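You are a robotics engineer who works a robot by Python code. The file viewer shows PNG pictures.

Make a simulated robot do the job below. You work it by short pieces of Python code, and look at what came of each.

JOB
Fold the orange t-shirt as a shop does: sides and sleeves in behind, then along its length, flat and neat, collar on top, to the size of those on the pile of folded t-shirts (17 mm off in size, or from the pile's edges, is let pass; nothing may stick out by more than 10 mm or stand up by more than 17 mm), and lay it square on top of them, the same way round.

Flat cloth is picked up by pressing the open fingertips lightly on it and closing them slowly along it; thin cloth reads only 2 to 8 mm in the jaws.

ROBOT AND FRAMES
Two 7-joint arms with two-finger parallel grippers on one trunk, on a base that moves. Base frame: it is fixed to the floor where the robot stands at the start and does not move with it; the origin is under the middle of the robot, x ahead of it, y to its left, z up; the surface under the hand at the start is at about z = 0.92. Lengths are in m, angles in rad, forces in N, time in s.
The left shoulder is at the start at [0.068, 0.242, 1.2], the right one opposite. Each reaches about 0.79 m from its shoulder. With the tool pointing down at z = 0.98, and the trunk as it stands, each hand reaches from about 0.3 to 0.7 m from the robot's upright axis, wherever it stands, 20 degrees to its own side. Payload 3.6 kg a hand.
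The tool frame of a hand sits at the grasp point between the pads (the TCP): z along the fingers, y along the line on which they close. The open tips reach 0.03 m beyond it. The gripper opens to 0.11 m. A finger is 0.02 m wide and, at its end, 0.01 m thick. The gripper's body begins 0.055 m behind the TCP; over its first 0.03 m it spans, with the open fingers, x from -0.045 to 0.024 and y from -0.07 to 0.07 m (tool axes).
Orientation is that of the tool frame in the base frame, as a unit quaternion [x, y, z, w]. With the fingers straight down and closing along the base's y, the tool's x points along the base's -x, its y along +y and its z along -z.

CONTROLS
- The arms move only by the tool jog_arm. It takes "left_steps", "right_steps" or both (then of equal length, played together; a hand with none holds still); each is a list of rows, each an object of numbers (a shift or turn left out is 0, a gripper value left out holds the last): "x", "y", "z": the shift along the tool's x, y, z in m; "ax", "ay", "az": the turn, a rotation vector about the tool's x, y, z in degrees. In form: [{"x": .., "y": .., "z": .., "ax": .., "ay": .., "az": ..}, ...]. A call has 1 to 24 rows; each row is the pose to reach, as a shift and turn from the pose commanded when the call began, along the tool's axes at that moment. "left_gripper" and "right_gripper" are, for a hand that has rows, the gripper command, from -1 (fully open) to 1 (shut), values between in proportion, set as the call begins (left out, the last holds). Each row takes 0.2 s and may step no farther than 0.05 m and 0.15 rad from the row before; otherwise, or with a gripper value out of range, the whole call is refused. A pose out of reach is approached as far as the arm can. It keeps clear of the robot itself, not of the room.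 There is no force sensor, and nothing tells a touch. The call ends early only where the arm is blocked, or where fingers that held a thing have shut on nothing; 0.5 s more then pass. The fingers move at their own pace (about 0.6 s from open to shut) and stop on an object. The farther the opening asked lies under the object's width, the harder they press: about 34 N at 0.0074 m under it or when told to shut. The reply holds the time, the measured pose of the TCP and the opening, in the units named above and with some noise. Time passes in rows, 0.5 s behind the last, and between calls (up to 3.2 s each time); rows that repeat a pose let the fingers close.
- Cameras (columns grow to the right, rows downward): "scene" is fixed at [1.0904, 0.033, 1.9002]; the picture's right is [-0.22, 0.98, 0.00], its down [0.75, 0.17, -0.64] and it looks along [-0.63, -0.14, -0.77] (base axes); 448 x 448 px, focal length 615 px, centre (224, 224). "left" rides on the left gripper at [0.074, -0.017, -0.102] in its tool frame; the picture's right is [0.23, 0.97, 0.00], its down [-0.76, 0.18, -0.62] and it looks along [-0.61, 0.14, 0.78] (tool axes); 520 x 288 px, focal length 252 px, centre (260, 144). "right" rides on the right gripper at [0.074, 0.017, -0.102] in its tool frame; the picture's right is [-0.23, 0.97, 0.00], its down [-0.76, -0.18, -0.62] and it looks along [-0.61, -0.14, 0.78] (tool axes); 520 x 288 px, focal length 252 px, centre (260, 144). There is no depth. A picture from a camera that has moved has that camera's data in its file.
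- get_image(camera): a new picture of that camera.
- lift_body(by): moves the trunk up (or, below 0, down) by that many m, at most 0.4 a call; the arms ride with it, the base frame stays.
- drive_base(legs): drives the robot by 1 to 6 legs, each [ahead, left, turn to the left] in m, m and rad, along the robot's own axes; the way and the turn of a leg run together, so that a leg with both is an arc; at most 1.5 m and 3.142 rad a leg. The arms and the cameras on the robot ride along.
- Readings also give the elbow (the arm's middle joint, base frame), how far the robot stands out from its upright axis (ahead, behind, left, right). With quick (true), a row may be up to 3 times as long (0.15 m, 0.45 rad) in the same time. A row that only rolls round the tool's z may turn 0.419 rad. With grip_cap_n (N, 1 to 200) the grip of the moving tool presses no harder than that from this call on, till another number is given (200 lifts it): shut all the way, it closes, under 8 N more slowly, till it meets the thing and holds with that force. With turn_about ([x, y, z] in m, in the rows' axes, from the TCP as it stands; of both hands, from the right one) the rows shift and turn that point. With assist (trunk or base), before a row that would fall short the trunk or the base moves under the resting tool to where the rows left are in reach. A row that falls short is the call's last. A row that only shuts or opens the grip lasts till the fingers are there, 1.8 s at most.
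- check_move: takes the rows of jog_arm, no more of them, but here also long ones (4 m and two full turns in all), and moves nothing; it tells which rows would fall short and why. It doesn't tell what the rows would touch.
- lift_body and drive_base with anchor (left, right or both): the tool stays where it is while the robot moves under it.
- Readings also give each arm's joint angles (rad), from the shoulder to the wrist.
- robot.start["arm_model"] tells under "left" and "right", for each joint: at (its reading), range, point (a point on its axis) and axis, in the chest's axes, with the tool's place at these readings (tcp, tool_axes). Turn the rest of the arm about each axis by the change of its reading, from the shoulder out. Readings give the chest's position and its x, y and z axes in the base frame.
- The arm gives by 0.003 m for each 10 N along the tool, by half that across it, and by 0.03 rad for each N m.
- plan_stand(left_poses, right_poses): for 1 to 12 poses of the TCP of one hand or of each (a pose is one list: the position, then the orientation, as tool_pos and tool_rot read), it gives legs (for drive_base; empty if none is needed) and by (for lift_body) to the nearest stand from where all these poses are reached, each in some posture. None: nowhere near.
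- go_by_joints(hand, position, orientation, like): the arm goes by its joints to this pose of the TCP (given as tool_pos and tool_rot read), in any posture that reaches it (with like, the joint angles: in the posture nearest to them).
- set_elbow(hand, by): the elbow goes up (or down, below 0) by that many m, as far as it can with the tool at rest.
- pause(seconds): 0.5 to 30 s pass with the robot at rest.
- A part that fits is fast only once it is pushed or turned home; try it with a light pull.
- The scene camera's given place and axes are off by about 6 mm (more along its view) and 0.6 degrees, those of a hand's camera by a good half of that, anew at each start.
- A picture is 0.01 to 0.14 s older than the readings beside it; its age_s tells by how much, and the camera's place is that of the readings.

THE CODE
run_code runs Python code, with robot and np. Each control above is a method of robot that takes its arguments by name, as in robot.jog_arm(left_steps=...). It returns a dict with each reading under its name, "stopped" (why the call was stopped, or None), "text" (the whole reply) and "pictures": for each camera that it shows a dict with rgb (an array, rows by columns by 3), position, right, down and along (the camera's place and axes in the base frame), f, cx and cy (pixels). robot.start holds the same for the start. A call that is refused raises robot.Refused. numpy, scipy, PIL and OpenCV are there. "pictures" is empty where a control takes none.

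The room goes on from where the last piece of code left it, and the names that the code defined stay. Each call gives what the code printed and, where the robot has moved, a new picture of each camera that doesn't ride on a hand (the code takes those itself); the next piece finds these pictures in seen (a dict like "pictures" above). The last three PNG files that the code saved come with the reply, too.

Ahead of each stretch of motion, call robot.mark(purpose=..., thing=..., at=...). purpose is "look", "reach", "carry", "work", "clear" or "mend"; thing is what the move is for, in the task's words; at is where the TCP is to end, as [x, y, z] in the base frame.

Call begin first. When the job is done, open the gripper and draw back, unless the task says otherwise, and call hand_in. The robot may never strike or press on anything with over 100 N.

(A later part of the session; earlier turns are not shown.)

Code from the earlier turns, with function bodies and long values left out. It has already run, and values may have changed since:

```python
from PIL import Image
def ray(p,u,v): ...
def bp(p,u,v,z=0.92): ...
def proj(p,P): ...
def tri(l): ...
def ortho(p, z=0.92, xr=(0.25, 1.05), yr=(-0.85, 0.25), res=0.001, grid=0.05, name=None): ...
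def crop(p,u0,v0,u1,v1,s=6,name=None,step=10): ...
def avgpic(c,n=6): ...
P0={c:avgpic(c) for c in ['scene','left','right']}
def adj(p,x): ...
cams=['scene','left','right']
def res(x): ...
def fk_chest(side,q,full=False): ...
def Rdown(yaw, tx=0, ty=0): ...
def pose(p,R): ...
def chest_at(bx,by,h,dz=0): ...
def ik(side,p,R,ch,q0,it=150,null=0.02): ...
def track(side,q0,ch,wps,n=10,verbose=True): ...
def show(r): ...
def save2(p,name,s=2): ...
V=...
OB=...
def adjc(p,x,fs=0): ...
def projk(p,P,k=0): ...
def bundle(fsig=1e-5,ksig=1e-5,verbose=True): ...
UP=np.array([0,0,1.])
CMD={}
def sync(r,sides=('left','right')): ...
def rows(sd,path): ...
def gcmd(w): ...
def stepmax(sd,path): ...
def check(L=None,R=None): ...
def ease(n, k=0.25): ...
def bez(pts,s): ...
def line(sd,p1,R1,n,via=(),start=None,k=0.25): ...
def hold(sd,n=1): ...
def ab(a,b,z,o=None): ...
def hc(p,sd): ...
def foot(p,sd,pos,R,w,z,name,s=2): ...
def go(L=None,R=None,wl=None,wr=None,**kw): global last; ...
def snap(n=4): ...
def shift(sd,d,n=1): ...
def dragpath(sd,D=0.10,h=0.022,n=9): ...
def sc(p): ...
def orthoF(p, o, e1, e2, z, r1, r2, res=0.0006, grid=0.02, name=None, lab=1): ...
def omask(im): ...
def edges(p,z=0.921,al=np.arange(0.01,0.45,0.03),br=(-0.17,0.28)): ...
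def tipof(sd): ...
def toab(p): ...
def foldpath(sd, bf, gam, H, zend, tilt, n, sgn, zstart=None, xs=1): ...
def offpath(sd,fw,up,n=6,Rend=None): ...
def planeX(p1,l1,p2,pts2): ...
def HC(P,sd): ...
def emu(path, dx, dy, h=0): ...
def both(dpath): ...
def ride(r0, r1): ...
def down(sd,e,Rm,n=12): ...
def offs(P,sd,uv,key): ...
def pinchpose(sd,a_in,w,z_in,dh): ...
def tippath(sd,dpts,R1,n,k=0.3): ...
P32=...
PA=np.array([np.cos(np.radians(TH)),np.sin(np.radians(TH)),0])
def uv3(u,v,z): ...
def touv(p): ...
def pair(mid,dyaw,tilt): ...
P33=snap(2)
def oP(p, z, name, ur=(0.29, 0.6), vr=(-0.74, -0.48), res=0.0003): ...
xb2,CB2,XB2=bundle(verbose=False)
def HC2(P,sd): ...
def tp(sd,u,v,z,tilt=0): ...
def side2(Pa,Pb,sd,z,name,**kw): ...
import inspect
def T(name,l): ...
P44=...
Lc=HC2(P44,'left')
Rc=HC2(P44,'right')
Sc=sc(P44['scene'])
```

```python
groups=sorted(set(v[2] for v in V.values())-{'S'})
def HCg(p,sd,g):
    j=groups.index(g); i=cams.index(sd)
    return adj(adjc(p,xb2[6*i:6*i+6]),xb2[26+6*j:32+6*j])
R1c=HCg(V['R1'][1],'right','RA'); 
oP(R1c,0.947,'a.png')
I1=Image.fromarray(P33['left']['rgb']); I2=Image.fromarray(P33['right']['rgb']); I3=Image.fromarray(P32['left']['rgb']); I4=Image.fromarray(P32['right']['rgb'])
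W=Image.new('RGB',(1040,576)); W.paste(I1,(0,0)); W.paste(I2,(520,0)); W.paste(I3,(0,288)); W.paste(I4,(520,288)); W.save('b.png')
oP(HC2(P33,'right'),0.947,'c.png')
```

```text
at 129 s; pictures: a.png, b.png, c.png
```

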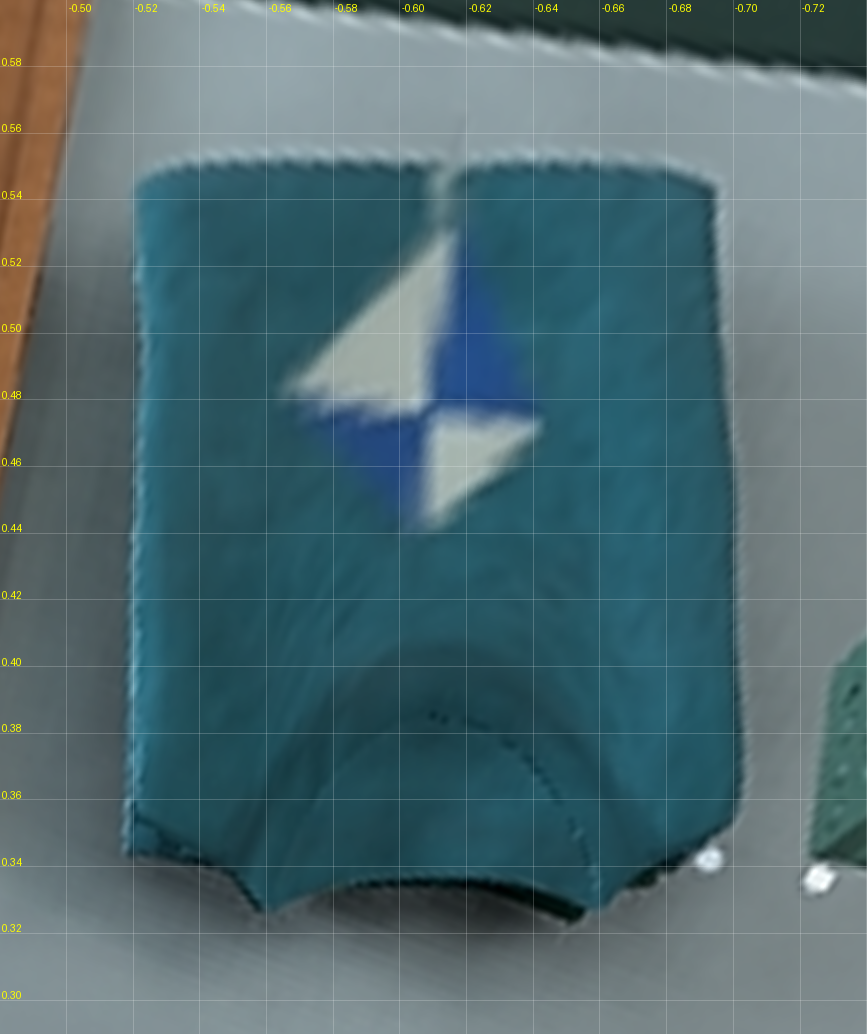

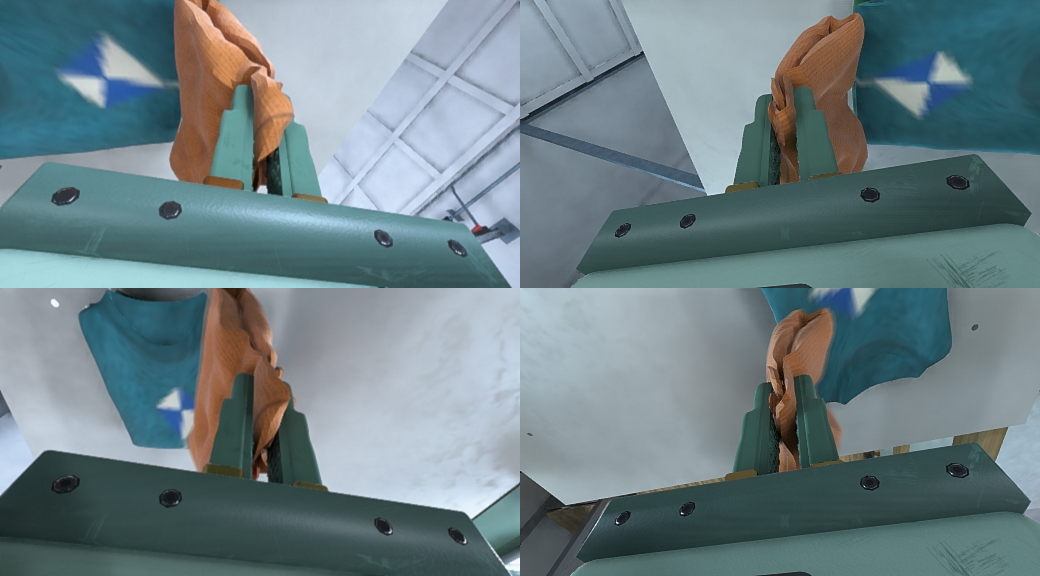

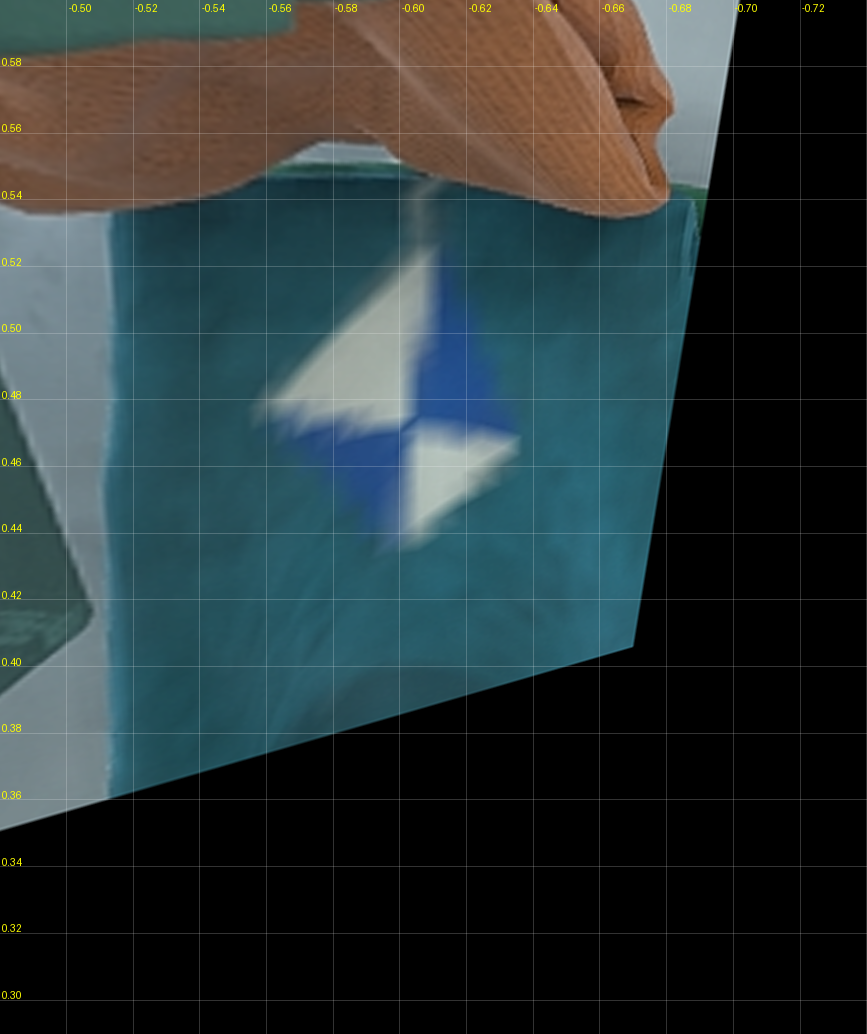

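```python
pl,Rl=tp('left',0.430,-0.546,1.075); pr,Rr=tp('right',0.430,-0.673,1.075)
n=8
l0=CMD['left'][0]; r0=CMD['right'][0]
Lp=line('left',pl,Rl,n,via=(l0+UP*0.05,l0+UP*0.10))
Rp=line('right',pr,Rr,n,via=(r0+UP*0.05,r0+UP*0.10))
t=check(Lp,Rp); print(t[:300])
if 'every row' in t:
    robot.mark(purpose='reach',thing='fold of the orange t-shirt',at=[float(x) for x in pl])
    r=go(Lp,Rp)
    P45=snap(6)
```

```text
L step [0.024 0.   ]
R step [0.024 0.   ]
every row is in reach
every row is in reach
t 131.3 | l [0.499, -0.4813, 1.1068] err(mm) [-1.1  1.3  0.5] rot [0.2 0.2 0.1] w 0.0059 | r [0.5153, -0.6067, 1.1047] err(mm) [-2.1  1.7  0.7] rot [-0.2 -0.  -0.1] w 0.0055
at 131 s; pictures: scene, a.png, b.png, c.png
```

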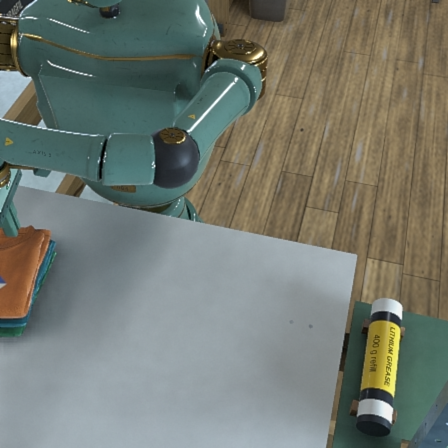

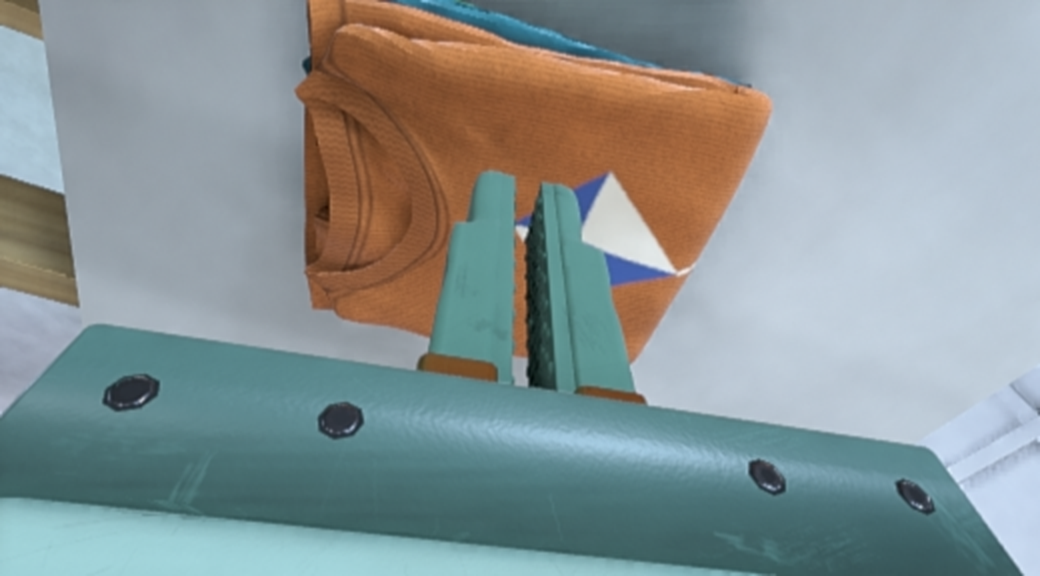

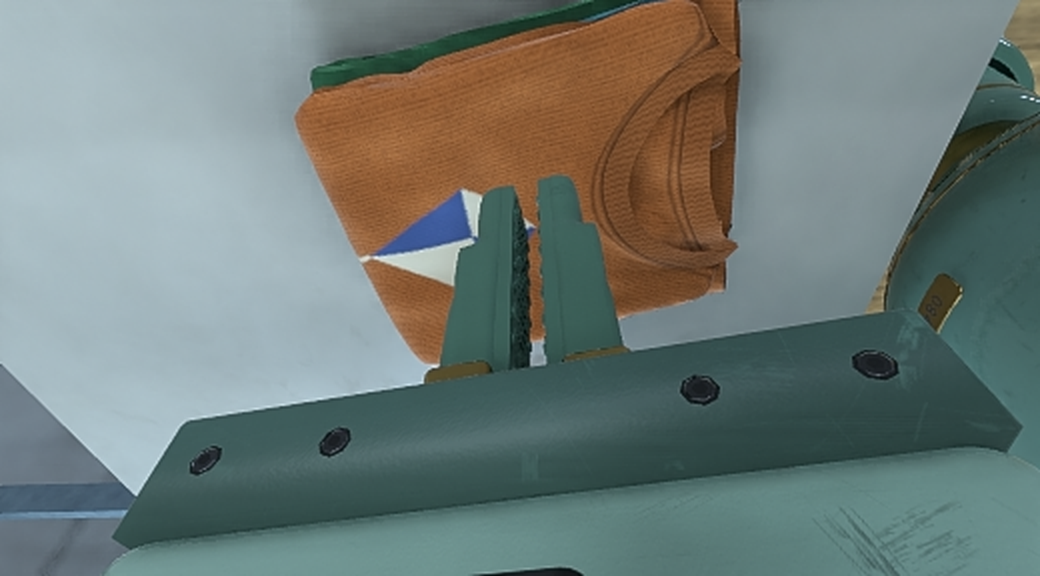

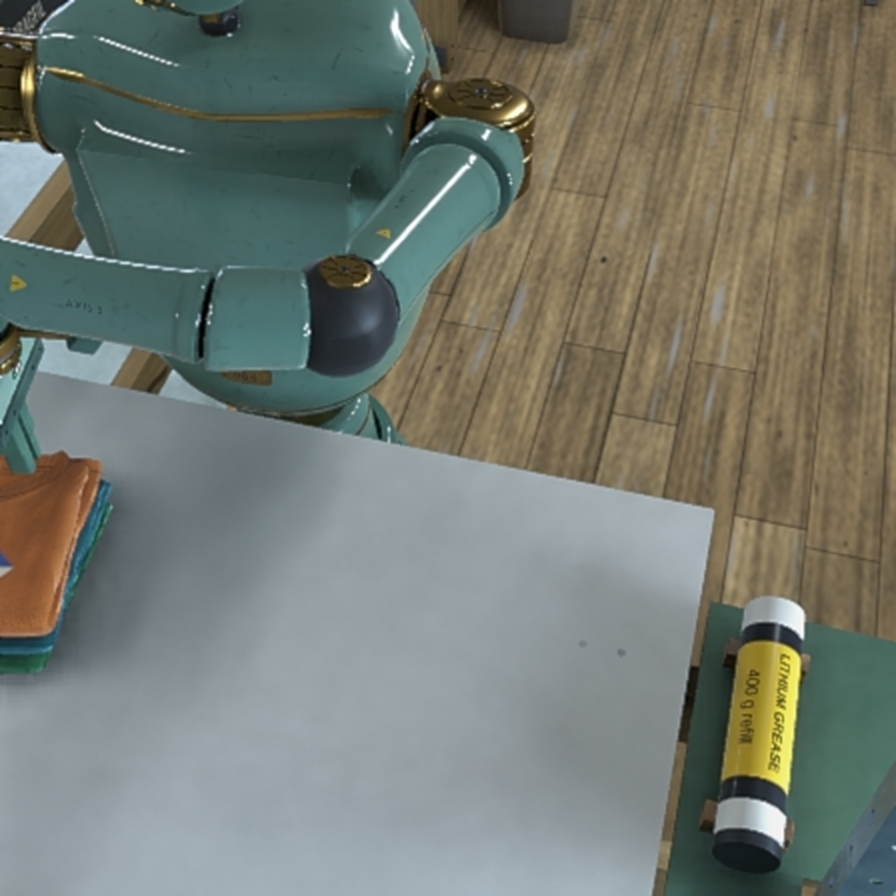

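```python
Lc=HC2(P45,'left'); Rc=HC2(P45,'right'); Sc=sc(P45['scene'])
oP(Lc,0.975,'a.png'); oP(Rc,0.975,'b.png'); oP(Sc,0.970,'c.png')
def T(name,l):
    X,res=tri(l); print(name,touv(X).round(4),res)
T('print far',[(Lc,338.5,136.5),(Rc,185.5,128.5)])
T('lcollar',[(Lc,147.5,46),(Rc,369,122.5)])
T('rcollar',[(Rc,370.5,31.5),(Lc,153,136)])
print(touv(np.array(Lc['position'])),touv(np.array(Rc['position'])))
```

```text
print far [ 0.5324 -0.612   0.9846] [array([-0.1, -0.1]), array([-0.1,  0.1])]
lcollar [ 0.3313 -0.5651  0.9749] [array([0.7, 0.1]), array([0.6, 0. ])]
rcollar [ 0.3337 -0.666   0.9765] [array([ 0.3, -0. ]), array([ 0.2, -0. ])]
[ 0.41280889 -0.47204163  1.20429143] [ 0.41526025 -0.74841364  1.21311583]
at 131 s; pictures: a.png, b.png, c.png
```

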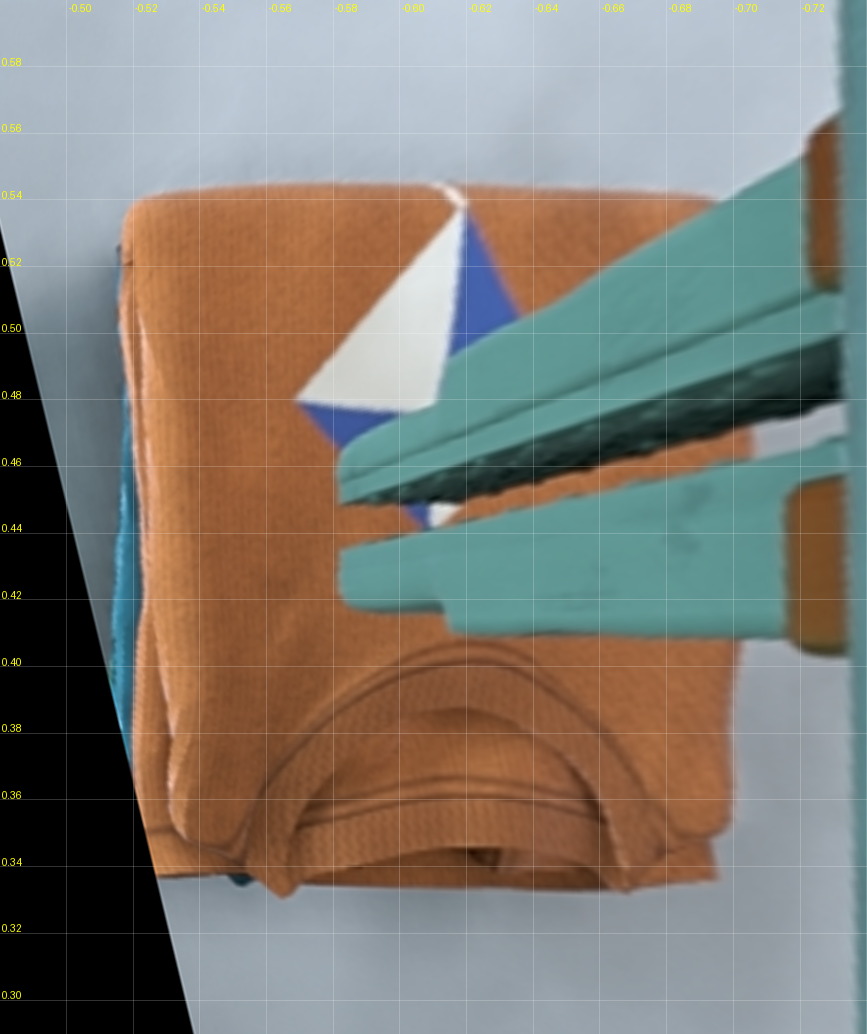

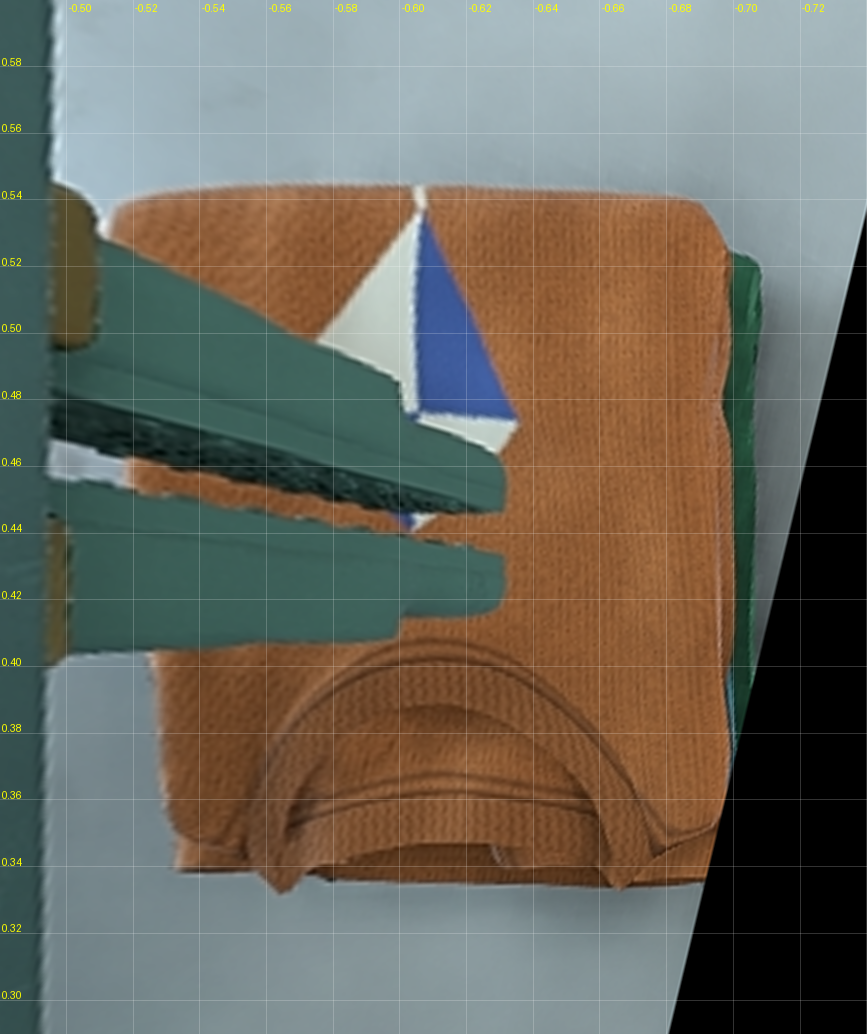

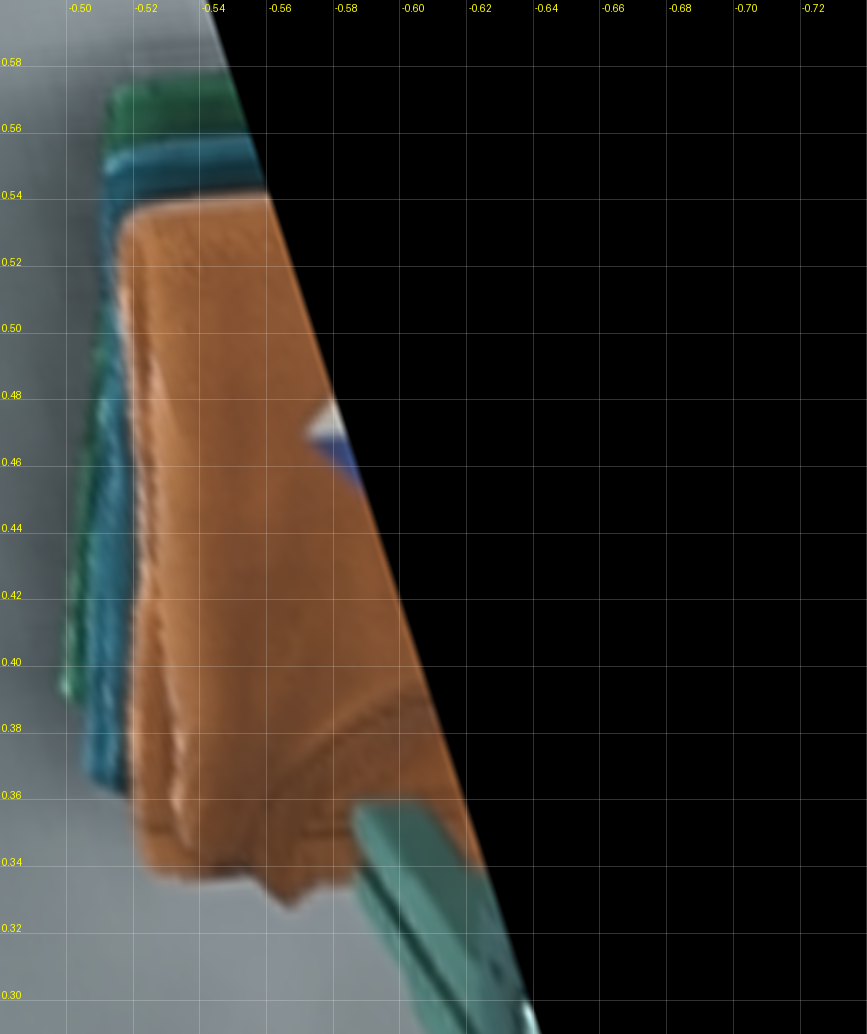

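```python
pl,Rl=tp('left',0.521,-0.551,0.9645); pr,Rr=tp('right',0.521,-0.674,0.9645)
n=10
Lp=line('left',pl,Rl,n,via=(pl+UP*0.09-PA*0.01,pl+UP*0.04))
Rp=line('right',pr,Rr,n,via=(pr+UP*0.09-PA*0.01,pr+UP*0.04))
for a in Lp: print(touv(a[0]-UP*0.03).round(4))
t=check(Lp,Rp); print(t[:600])
if t.count('every row')==2:
    robot.mark(purpose='work',thing='fold of the orange t-shirt',at=[float(x) for x in pl])
    r=go(Lp,Rp)
    P46=snap(3)
```

```text
[ 0.4364 -0.5464  1.0746]
[ 0.4536 -0.5474  1.0688]
[ 0.4759 -0.5487  1.0576]
[ 0.4935 -0.5497  1.0438]
[ 0.5059 -0.5504  1.0283]
[ 0.514  -0.5508  1.0118]
[ 0.5186 -0.5509  0.9949]
[ 0.5206 -0.551   0.9789]
[ 0.521 -0.551  0.969]
[ 0.521  -0.551   0.9658]
L step [0.025 0.   ]
R step [0.025 0.   ]
every row is in reach
every row is in reach
at 131 s; pictures: scene
```

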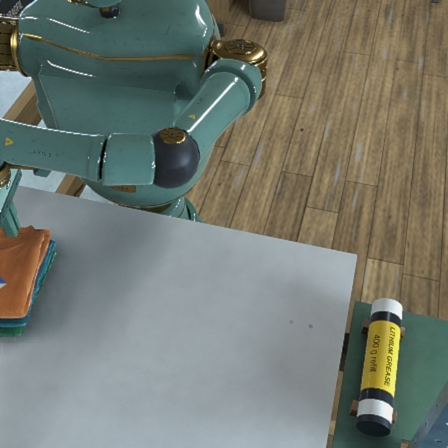

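```python
robot.mark(purpose='work',thing='fold of the orange t-shirt',at=[float(x) for x in pl])
r=go(Lp,Rp)
P46=snap(3)
```

```text
t 133.6 | l [0.5898, -0.4734, 0.9998] err(mm) [-1.2  1.8  4. ] rot [-0.1 -0.1  0.1] w 0.0059 | r [0.6055, -0.5947, 0.9965] err(mm) [-2.2  2.4  3. ] rot [-0.2 -0.2  0.1] w 0.0055
at 134 s; pictures: scene, a.png, b.png, c.png
```

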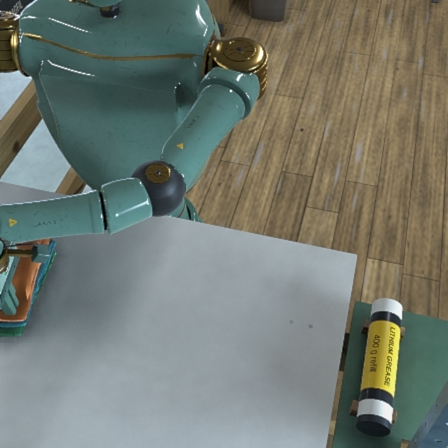

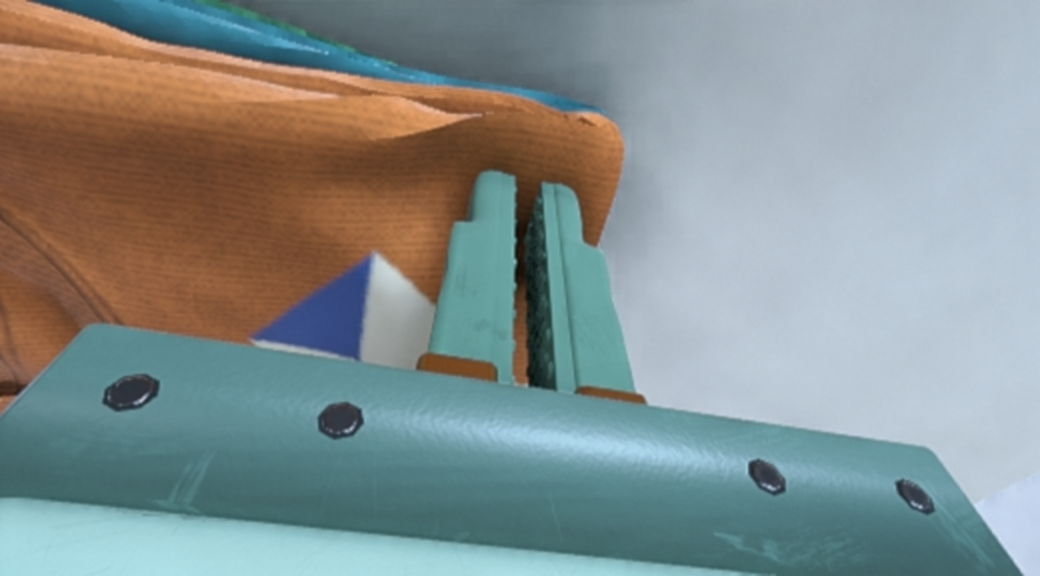

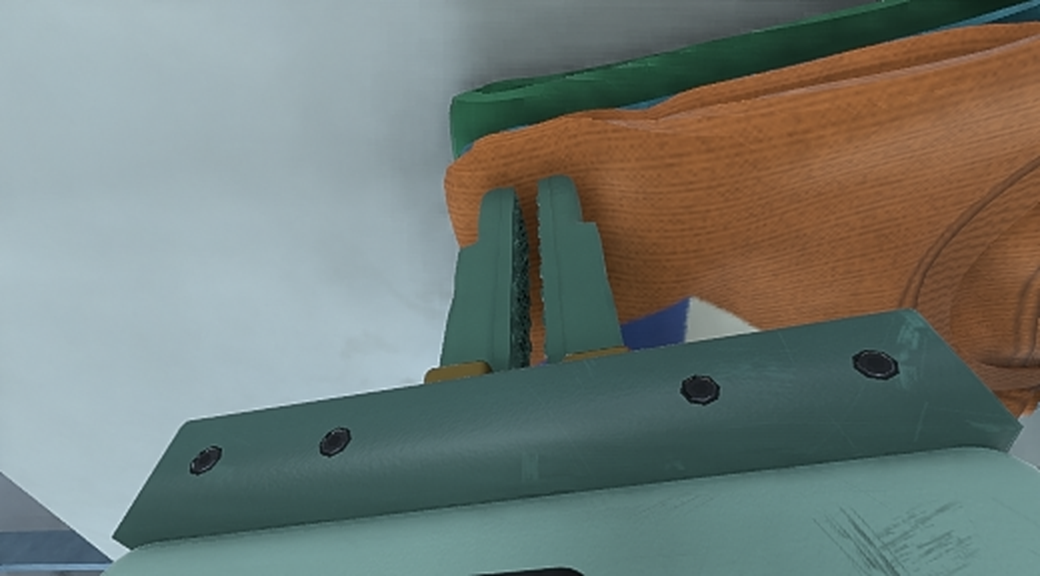

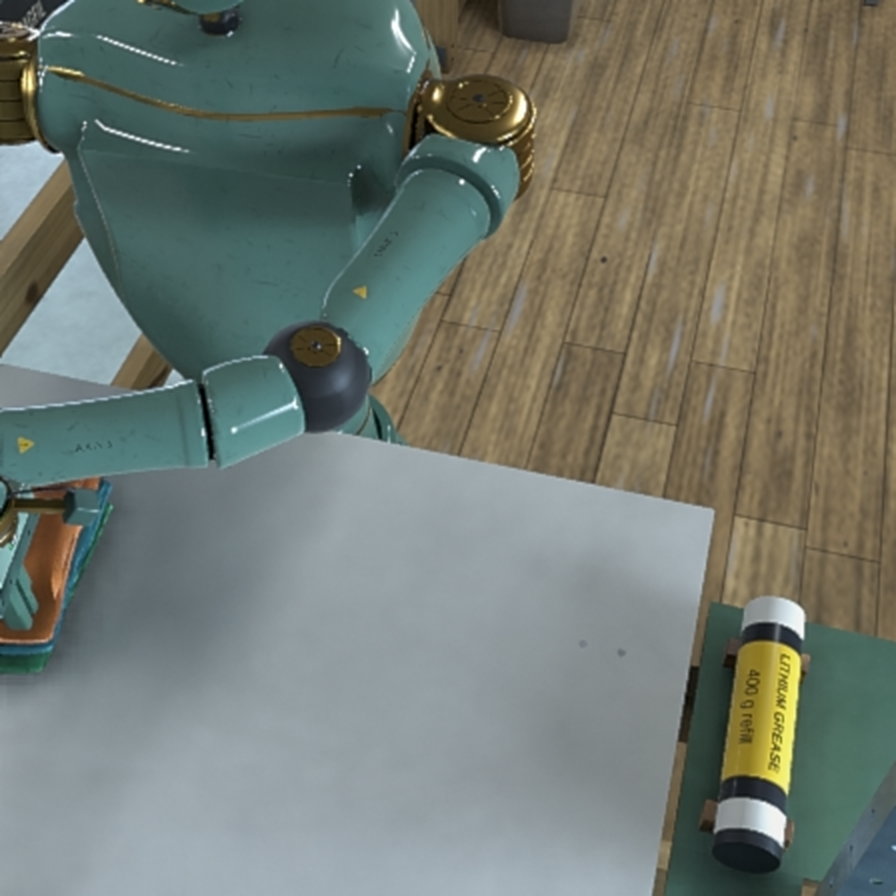

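```python
pl,Rl=tp('left',0.450,-0.546,1.085); pr,Rr=tp('right',0.450,-0.676,1.085)
n=8
l0=CMD['left'][0]; r0=CMD['right'][0]
Lp=line('left',pl,Rl,n,via=(l0+UP*0.05,l0+UP*0.10))
Rp=line('right',pr,Rr,n,via=(r0+UP*0.05,r0+UP*0.10))
t=check(Lp,Rp)
if 'every row' in t:
    robot.mark(purpose='clear',thing='orange t-shirt',at=[float(x) for x in pl])
    r=go(Lp,Rp)
    P47=snap(6)
```

```text
L step [0.026 0.   ]
R step [0.026 0.   ]
every row is in reach
t 135.6 | l [0.519, -0.4779, 1.1167] err(mm) [-0.9  2.   0.4] rot [-0.   0.   0.1] w 0.0059 | r [0.5354, -0.6075, 1.1149] err(mm) [-2.2  1.2  0.9] rot [ 0.3 -0.2 -0.1] w 0.0055
at 136 s; pictures: scene, a.png, b.png, c.png
```

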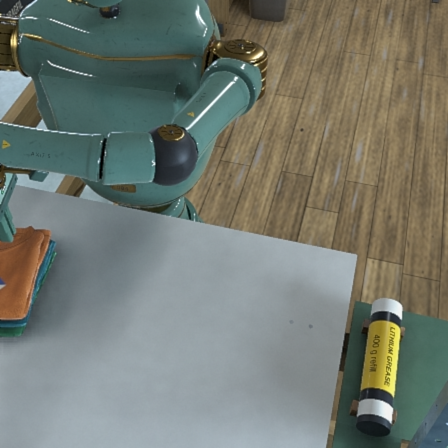

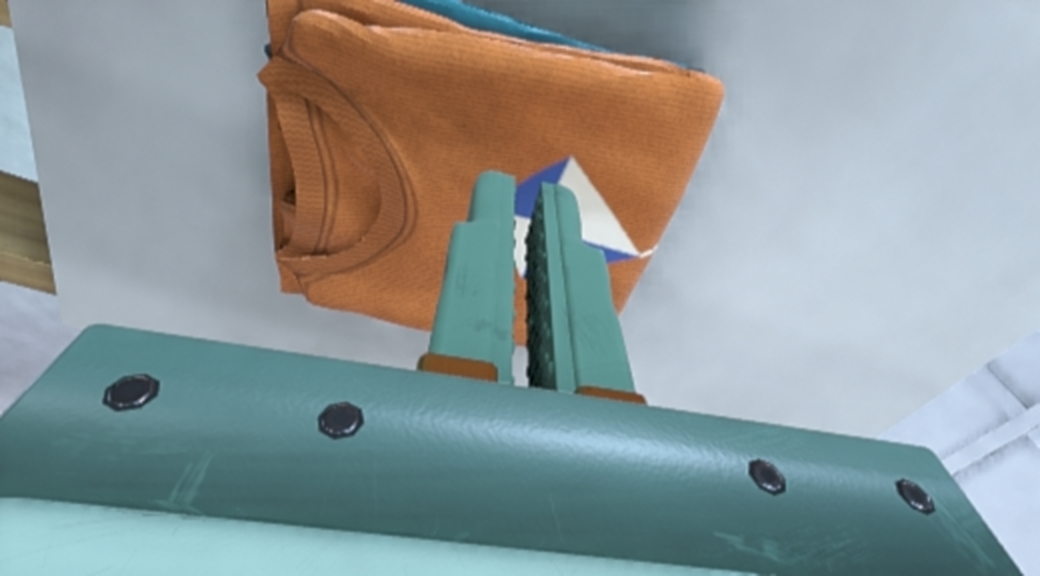

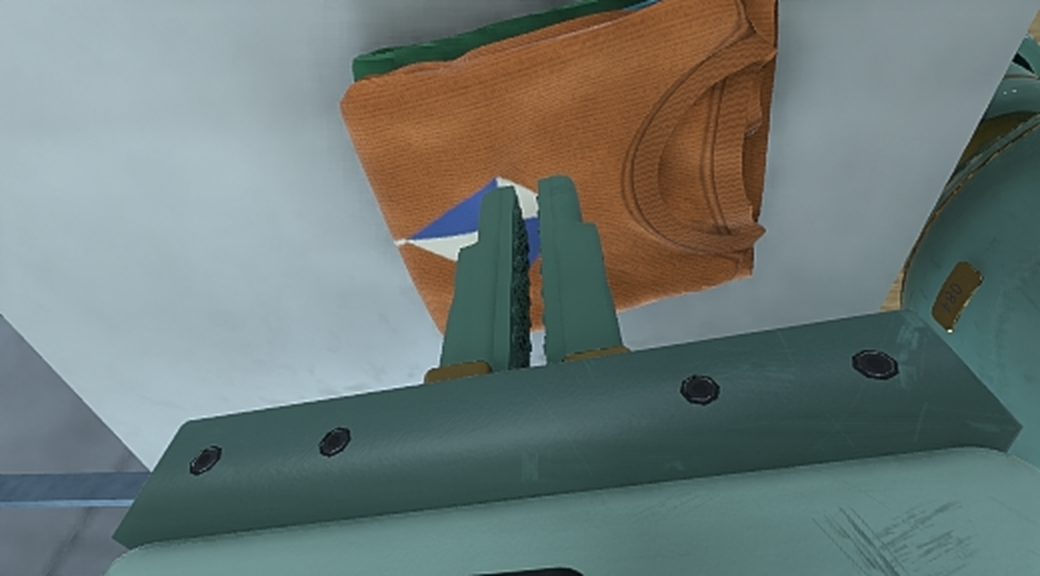

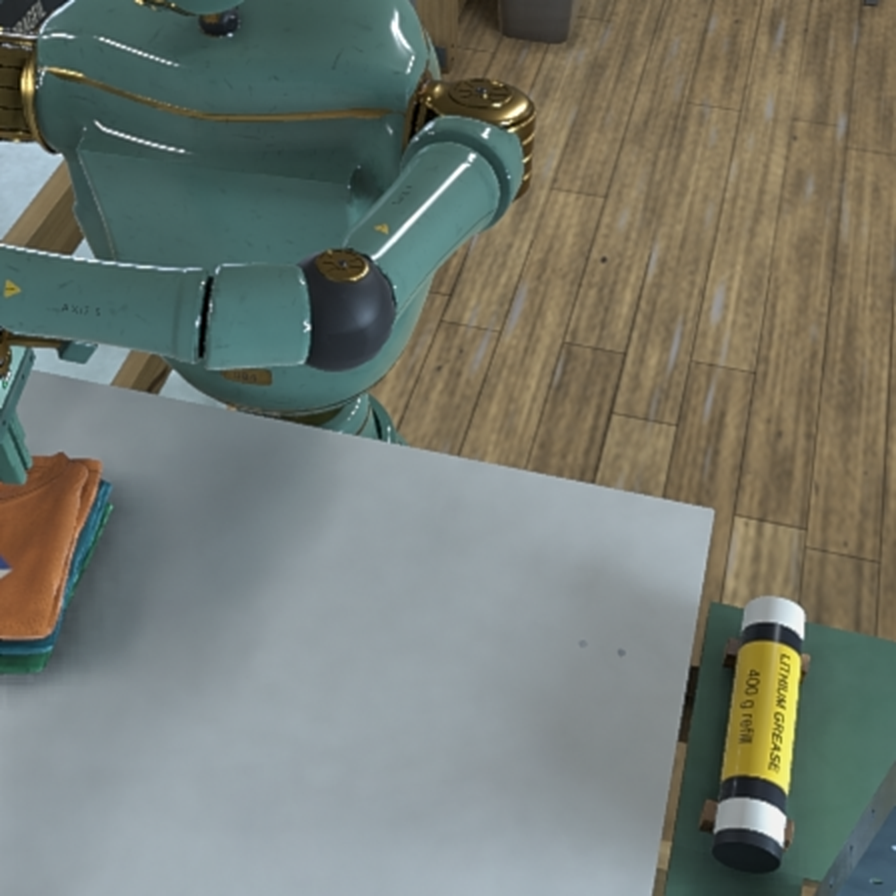

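```python
Lc=HC2(P47,'left'); Rc=HC2(P47,'right'); Sc=sc(P47['scene'])
oP(Lc,0.975,'a.png'); oP(Rc,0.975,'b.png'); oP(Sc,0.970,'c.png')
T('print far',[(Lc,319.5,127.5),(Rc,202.5,120.5)])
T('lcollar',[(Lc,128.5,37.5),(Rc,383,115)])
T('rcollar',[(Rc,389,27),(Lc,138,128)])
T('print left',[(Lc,285.5,78),(Sc,5.3,284.5)])
print(touv(np.array(Lc['position'])),touv(np.array(Rc['position'])))
```

```text
print far [ 0.5352 -0.6128  0.9828] [array([0.6, 0.2]), array([ 0.6, -0.3])]
lcollar [ 0.3322 -0.5652  0.974 ] [array([1. , 0.1]), array([0.8, 0. ])]
rcollar [ 0.3352 -0.6653  0.9777] [array([ 0., -0.]), array([ 0., -0.])]
print left [ 0.4803 -0.566   0.9837] [array([-0.1,  0.8]), array([0.4, 0.1])]
[ 0.43280607 -0.47134963  1.21429545] [ 0.4346328  -0.7527327   1.22269866]
at 136 s; pictures: a.png, b.png, c.png
```

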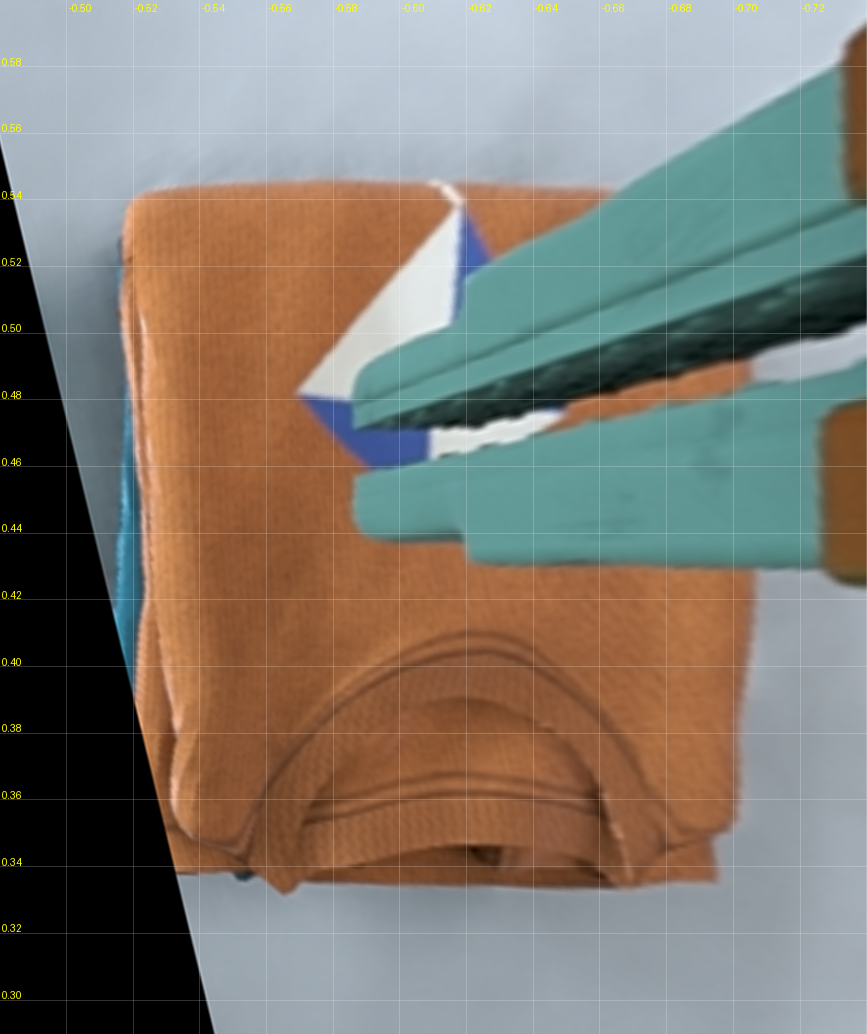

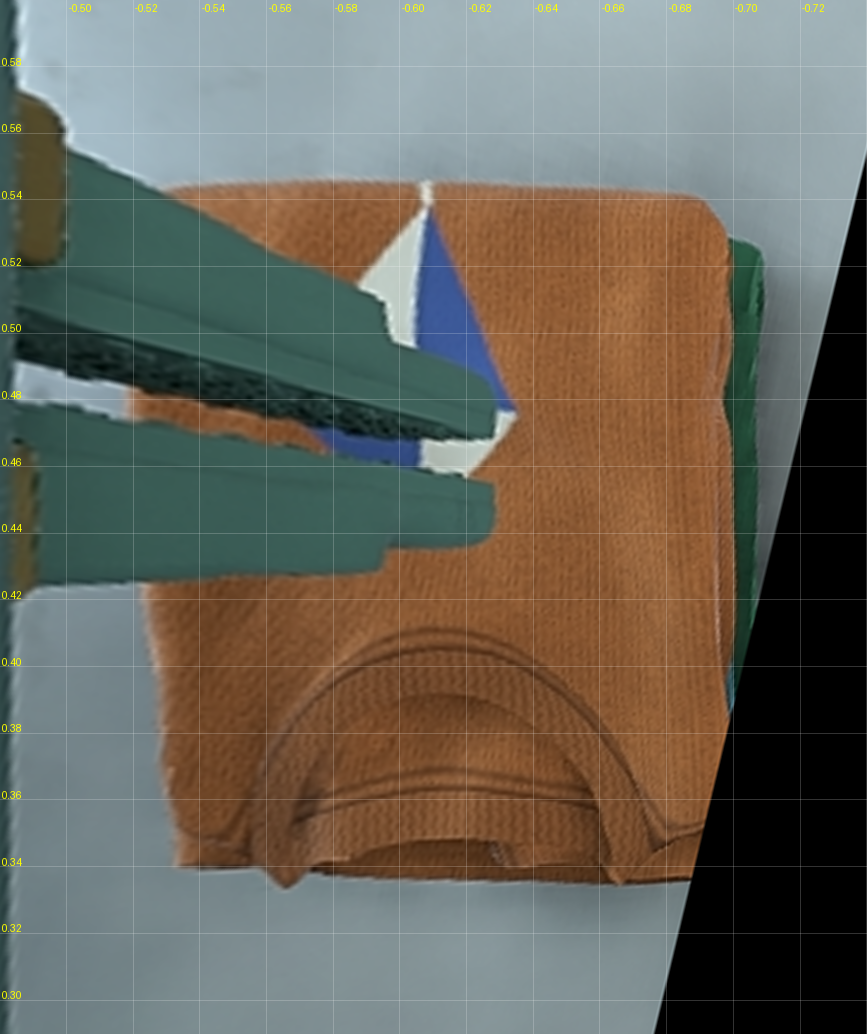

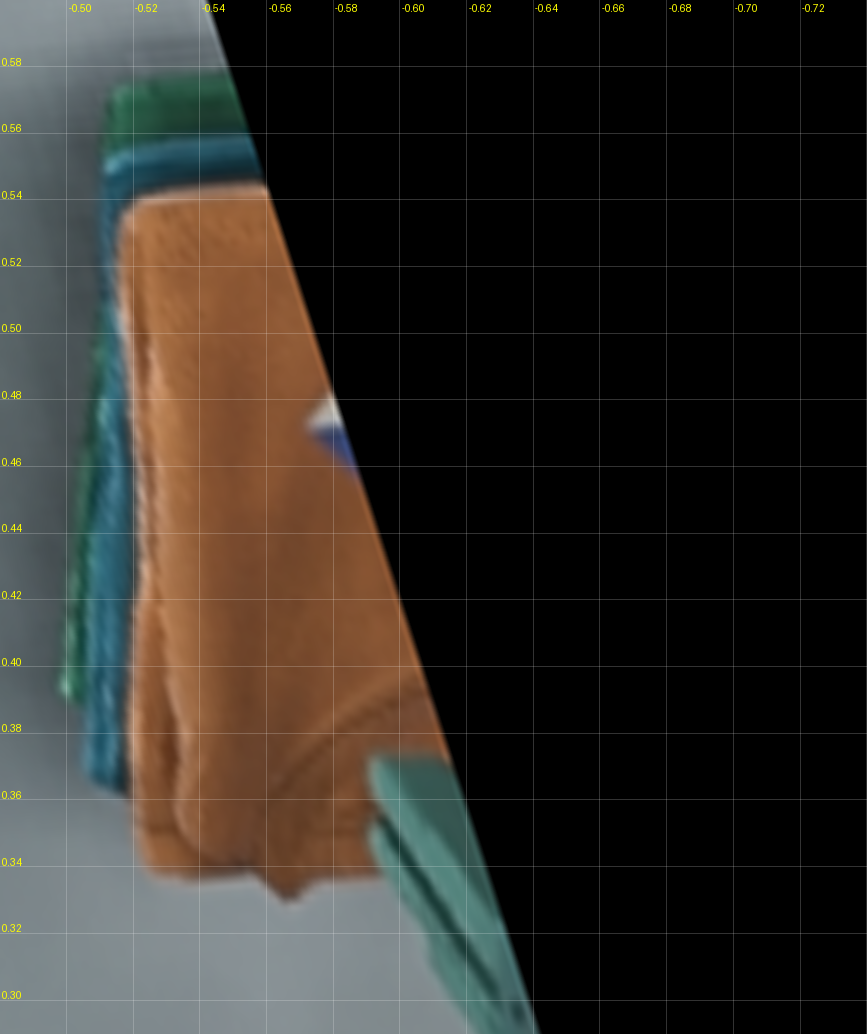

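```python
pl,Rl=tp('left',0.400,-0.460,1.165); pr,Rr=tp('right',0.410,-0.735,1.165)
n=7
Lp=line('left',pl,Rl,n); Rp=line('right',pr,Rr,n)
t=check(Lp,Rp)
if 'every row' in t:
    robot.mark(purpose='clear',thing='orange t-shirt',at=[float(x) for x in pl])
    r=go(Lp,Rp,wl=0.11,wr=0.11)
    P48=snap(6)
```

```text
L step [0.024 0.   ]
R step [0.02 0.  ]
every row is in reach
t 137.3 | l [0.4575, -0.3995, 1.1962] err(mm) [-1.2  2.  -0.1] rot [-0.1 -0.1  0.1] w 0.1100 | r [0.5035, -0.6714, 1.1946] err(mm) [-2.5  1.2  0.6] rot [ 0.3 -0.2 -0.3] w 0.1096
at 137 s; pictures: scene, a.png, b.png, c.png
```

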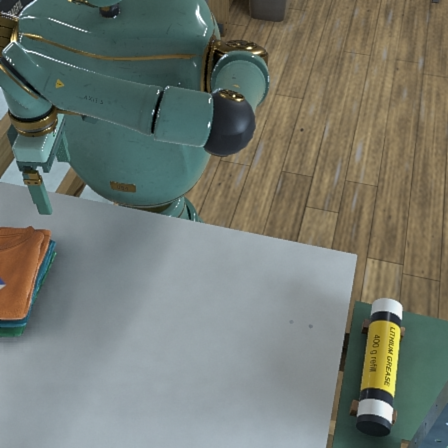

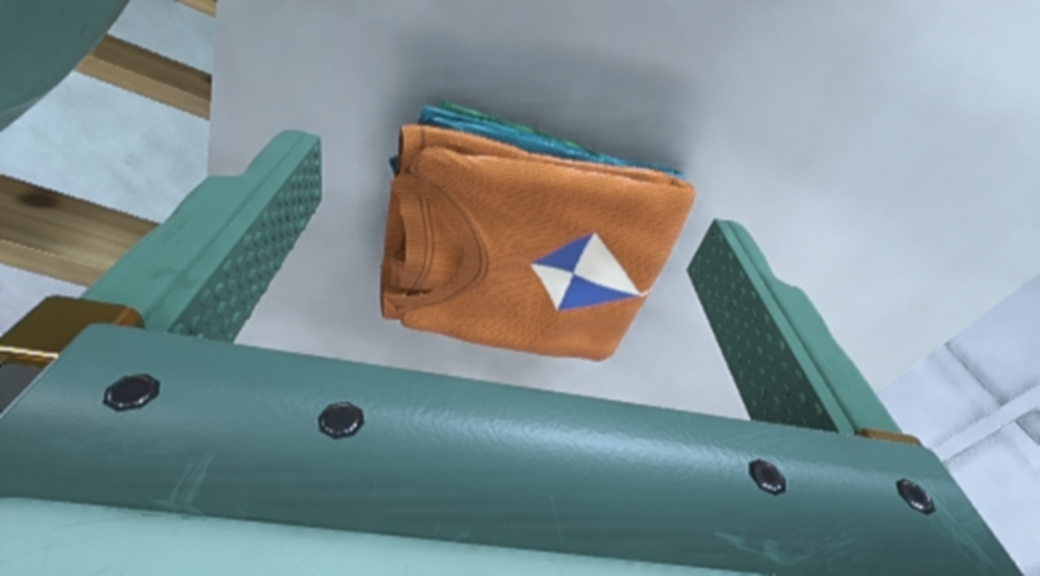

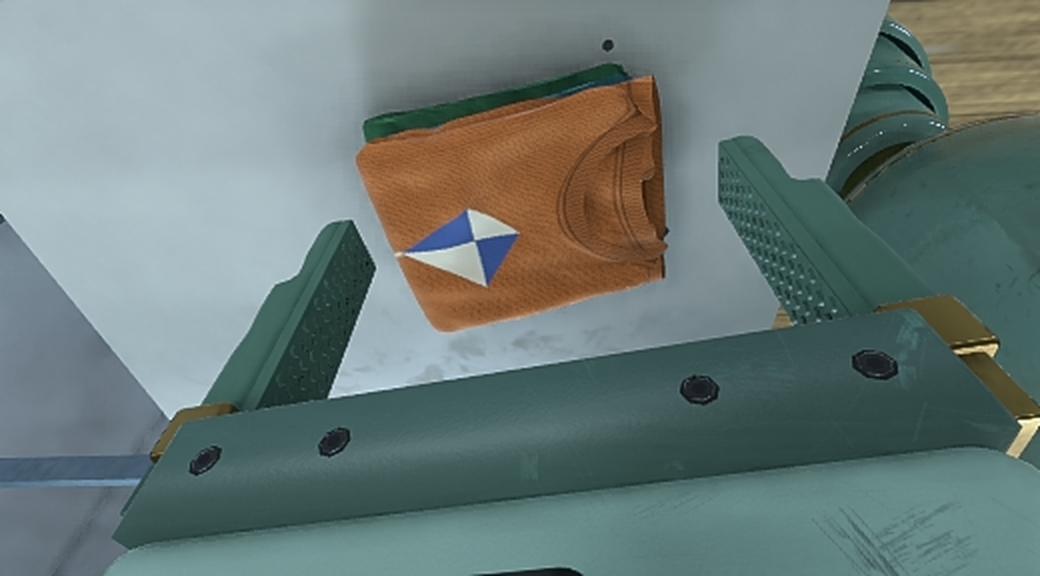

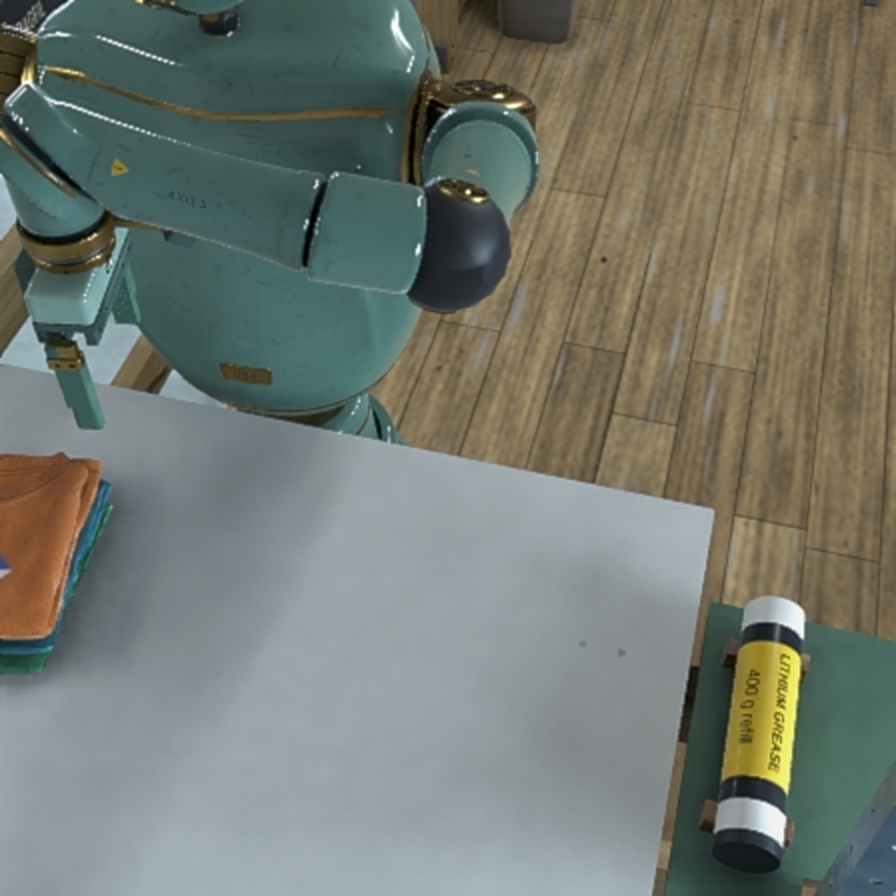

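```python
Lc=HC2(P48,'left'); Rc=HC2(P48,'right'); Sc=sc(P48['scene'])
oP(Lc,0.975,'a.png'); oP(Rc,0.975,'b.png')
T('print far',[(Lc,319,147),(Rc,202,127)])
T('print left',[(Lc,297.5,116.5),(Rc,243.5,144)])
T('print right',[(Lc,279,155.5),(Rc,234.5,104)])
T('print near',[(Lc,265,132),(Rc,259.5,116)])
T('print ctr',[(Lc,287,137),(Rc,237,120)])
I=np.hstack([P0['scene']['rgb'],P48['scene']['rgb']]); Image.fromarray(I).save('c.png')
```

```text
print far [ 0.5345 -0.6131  0.9807] [array([0.2, 0.1]), array([ 0.2, -0.1])]
print left [ 0.4814 -0.5657  0.9816] [array([-0.1, -0. ]), array([-0.1,  0. ])]
print right [ 0.4741 -0.642   0.9847] [array([-0.8, -0.3]), array([-0.9,  0.4])]
print near [ 0.4437 -0.6083  0.9755] [array([0.2, 0. ]), array([ 0.2, -0.1])]
print ctr [ 0.4796 -0.6094  0.9756] [array([-0., -0.]), array([-0.,  0.])]
at 137 s; pictures: a.png, b.png, c.png
```

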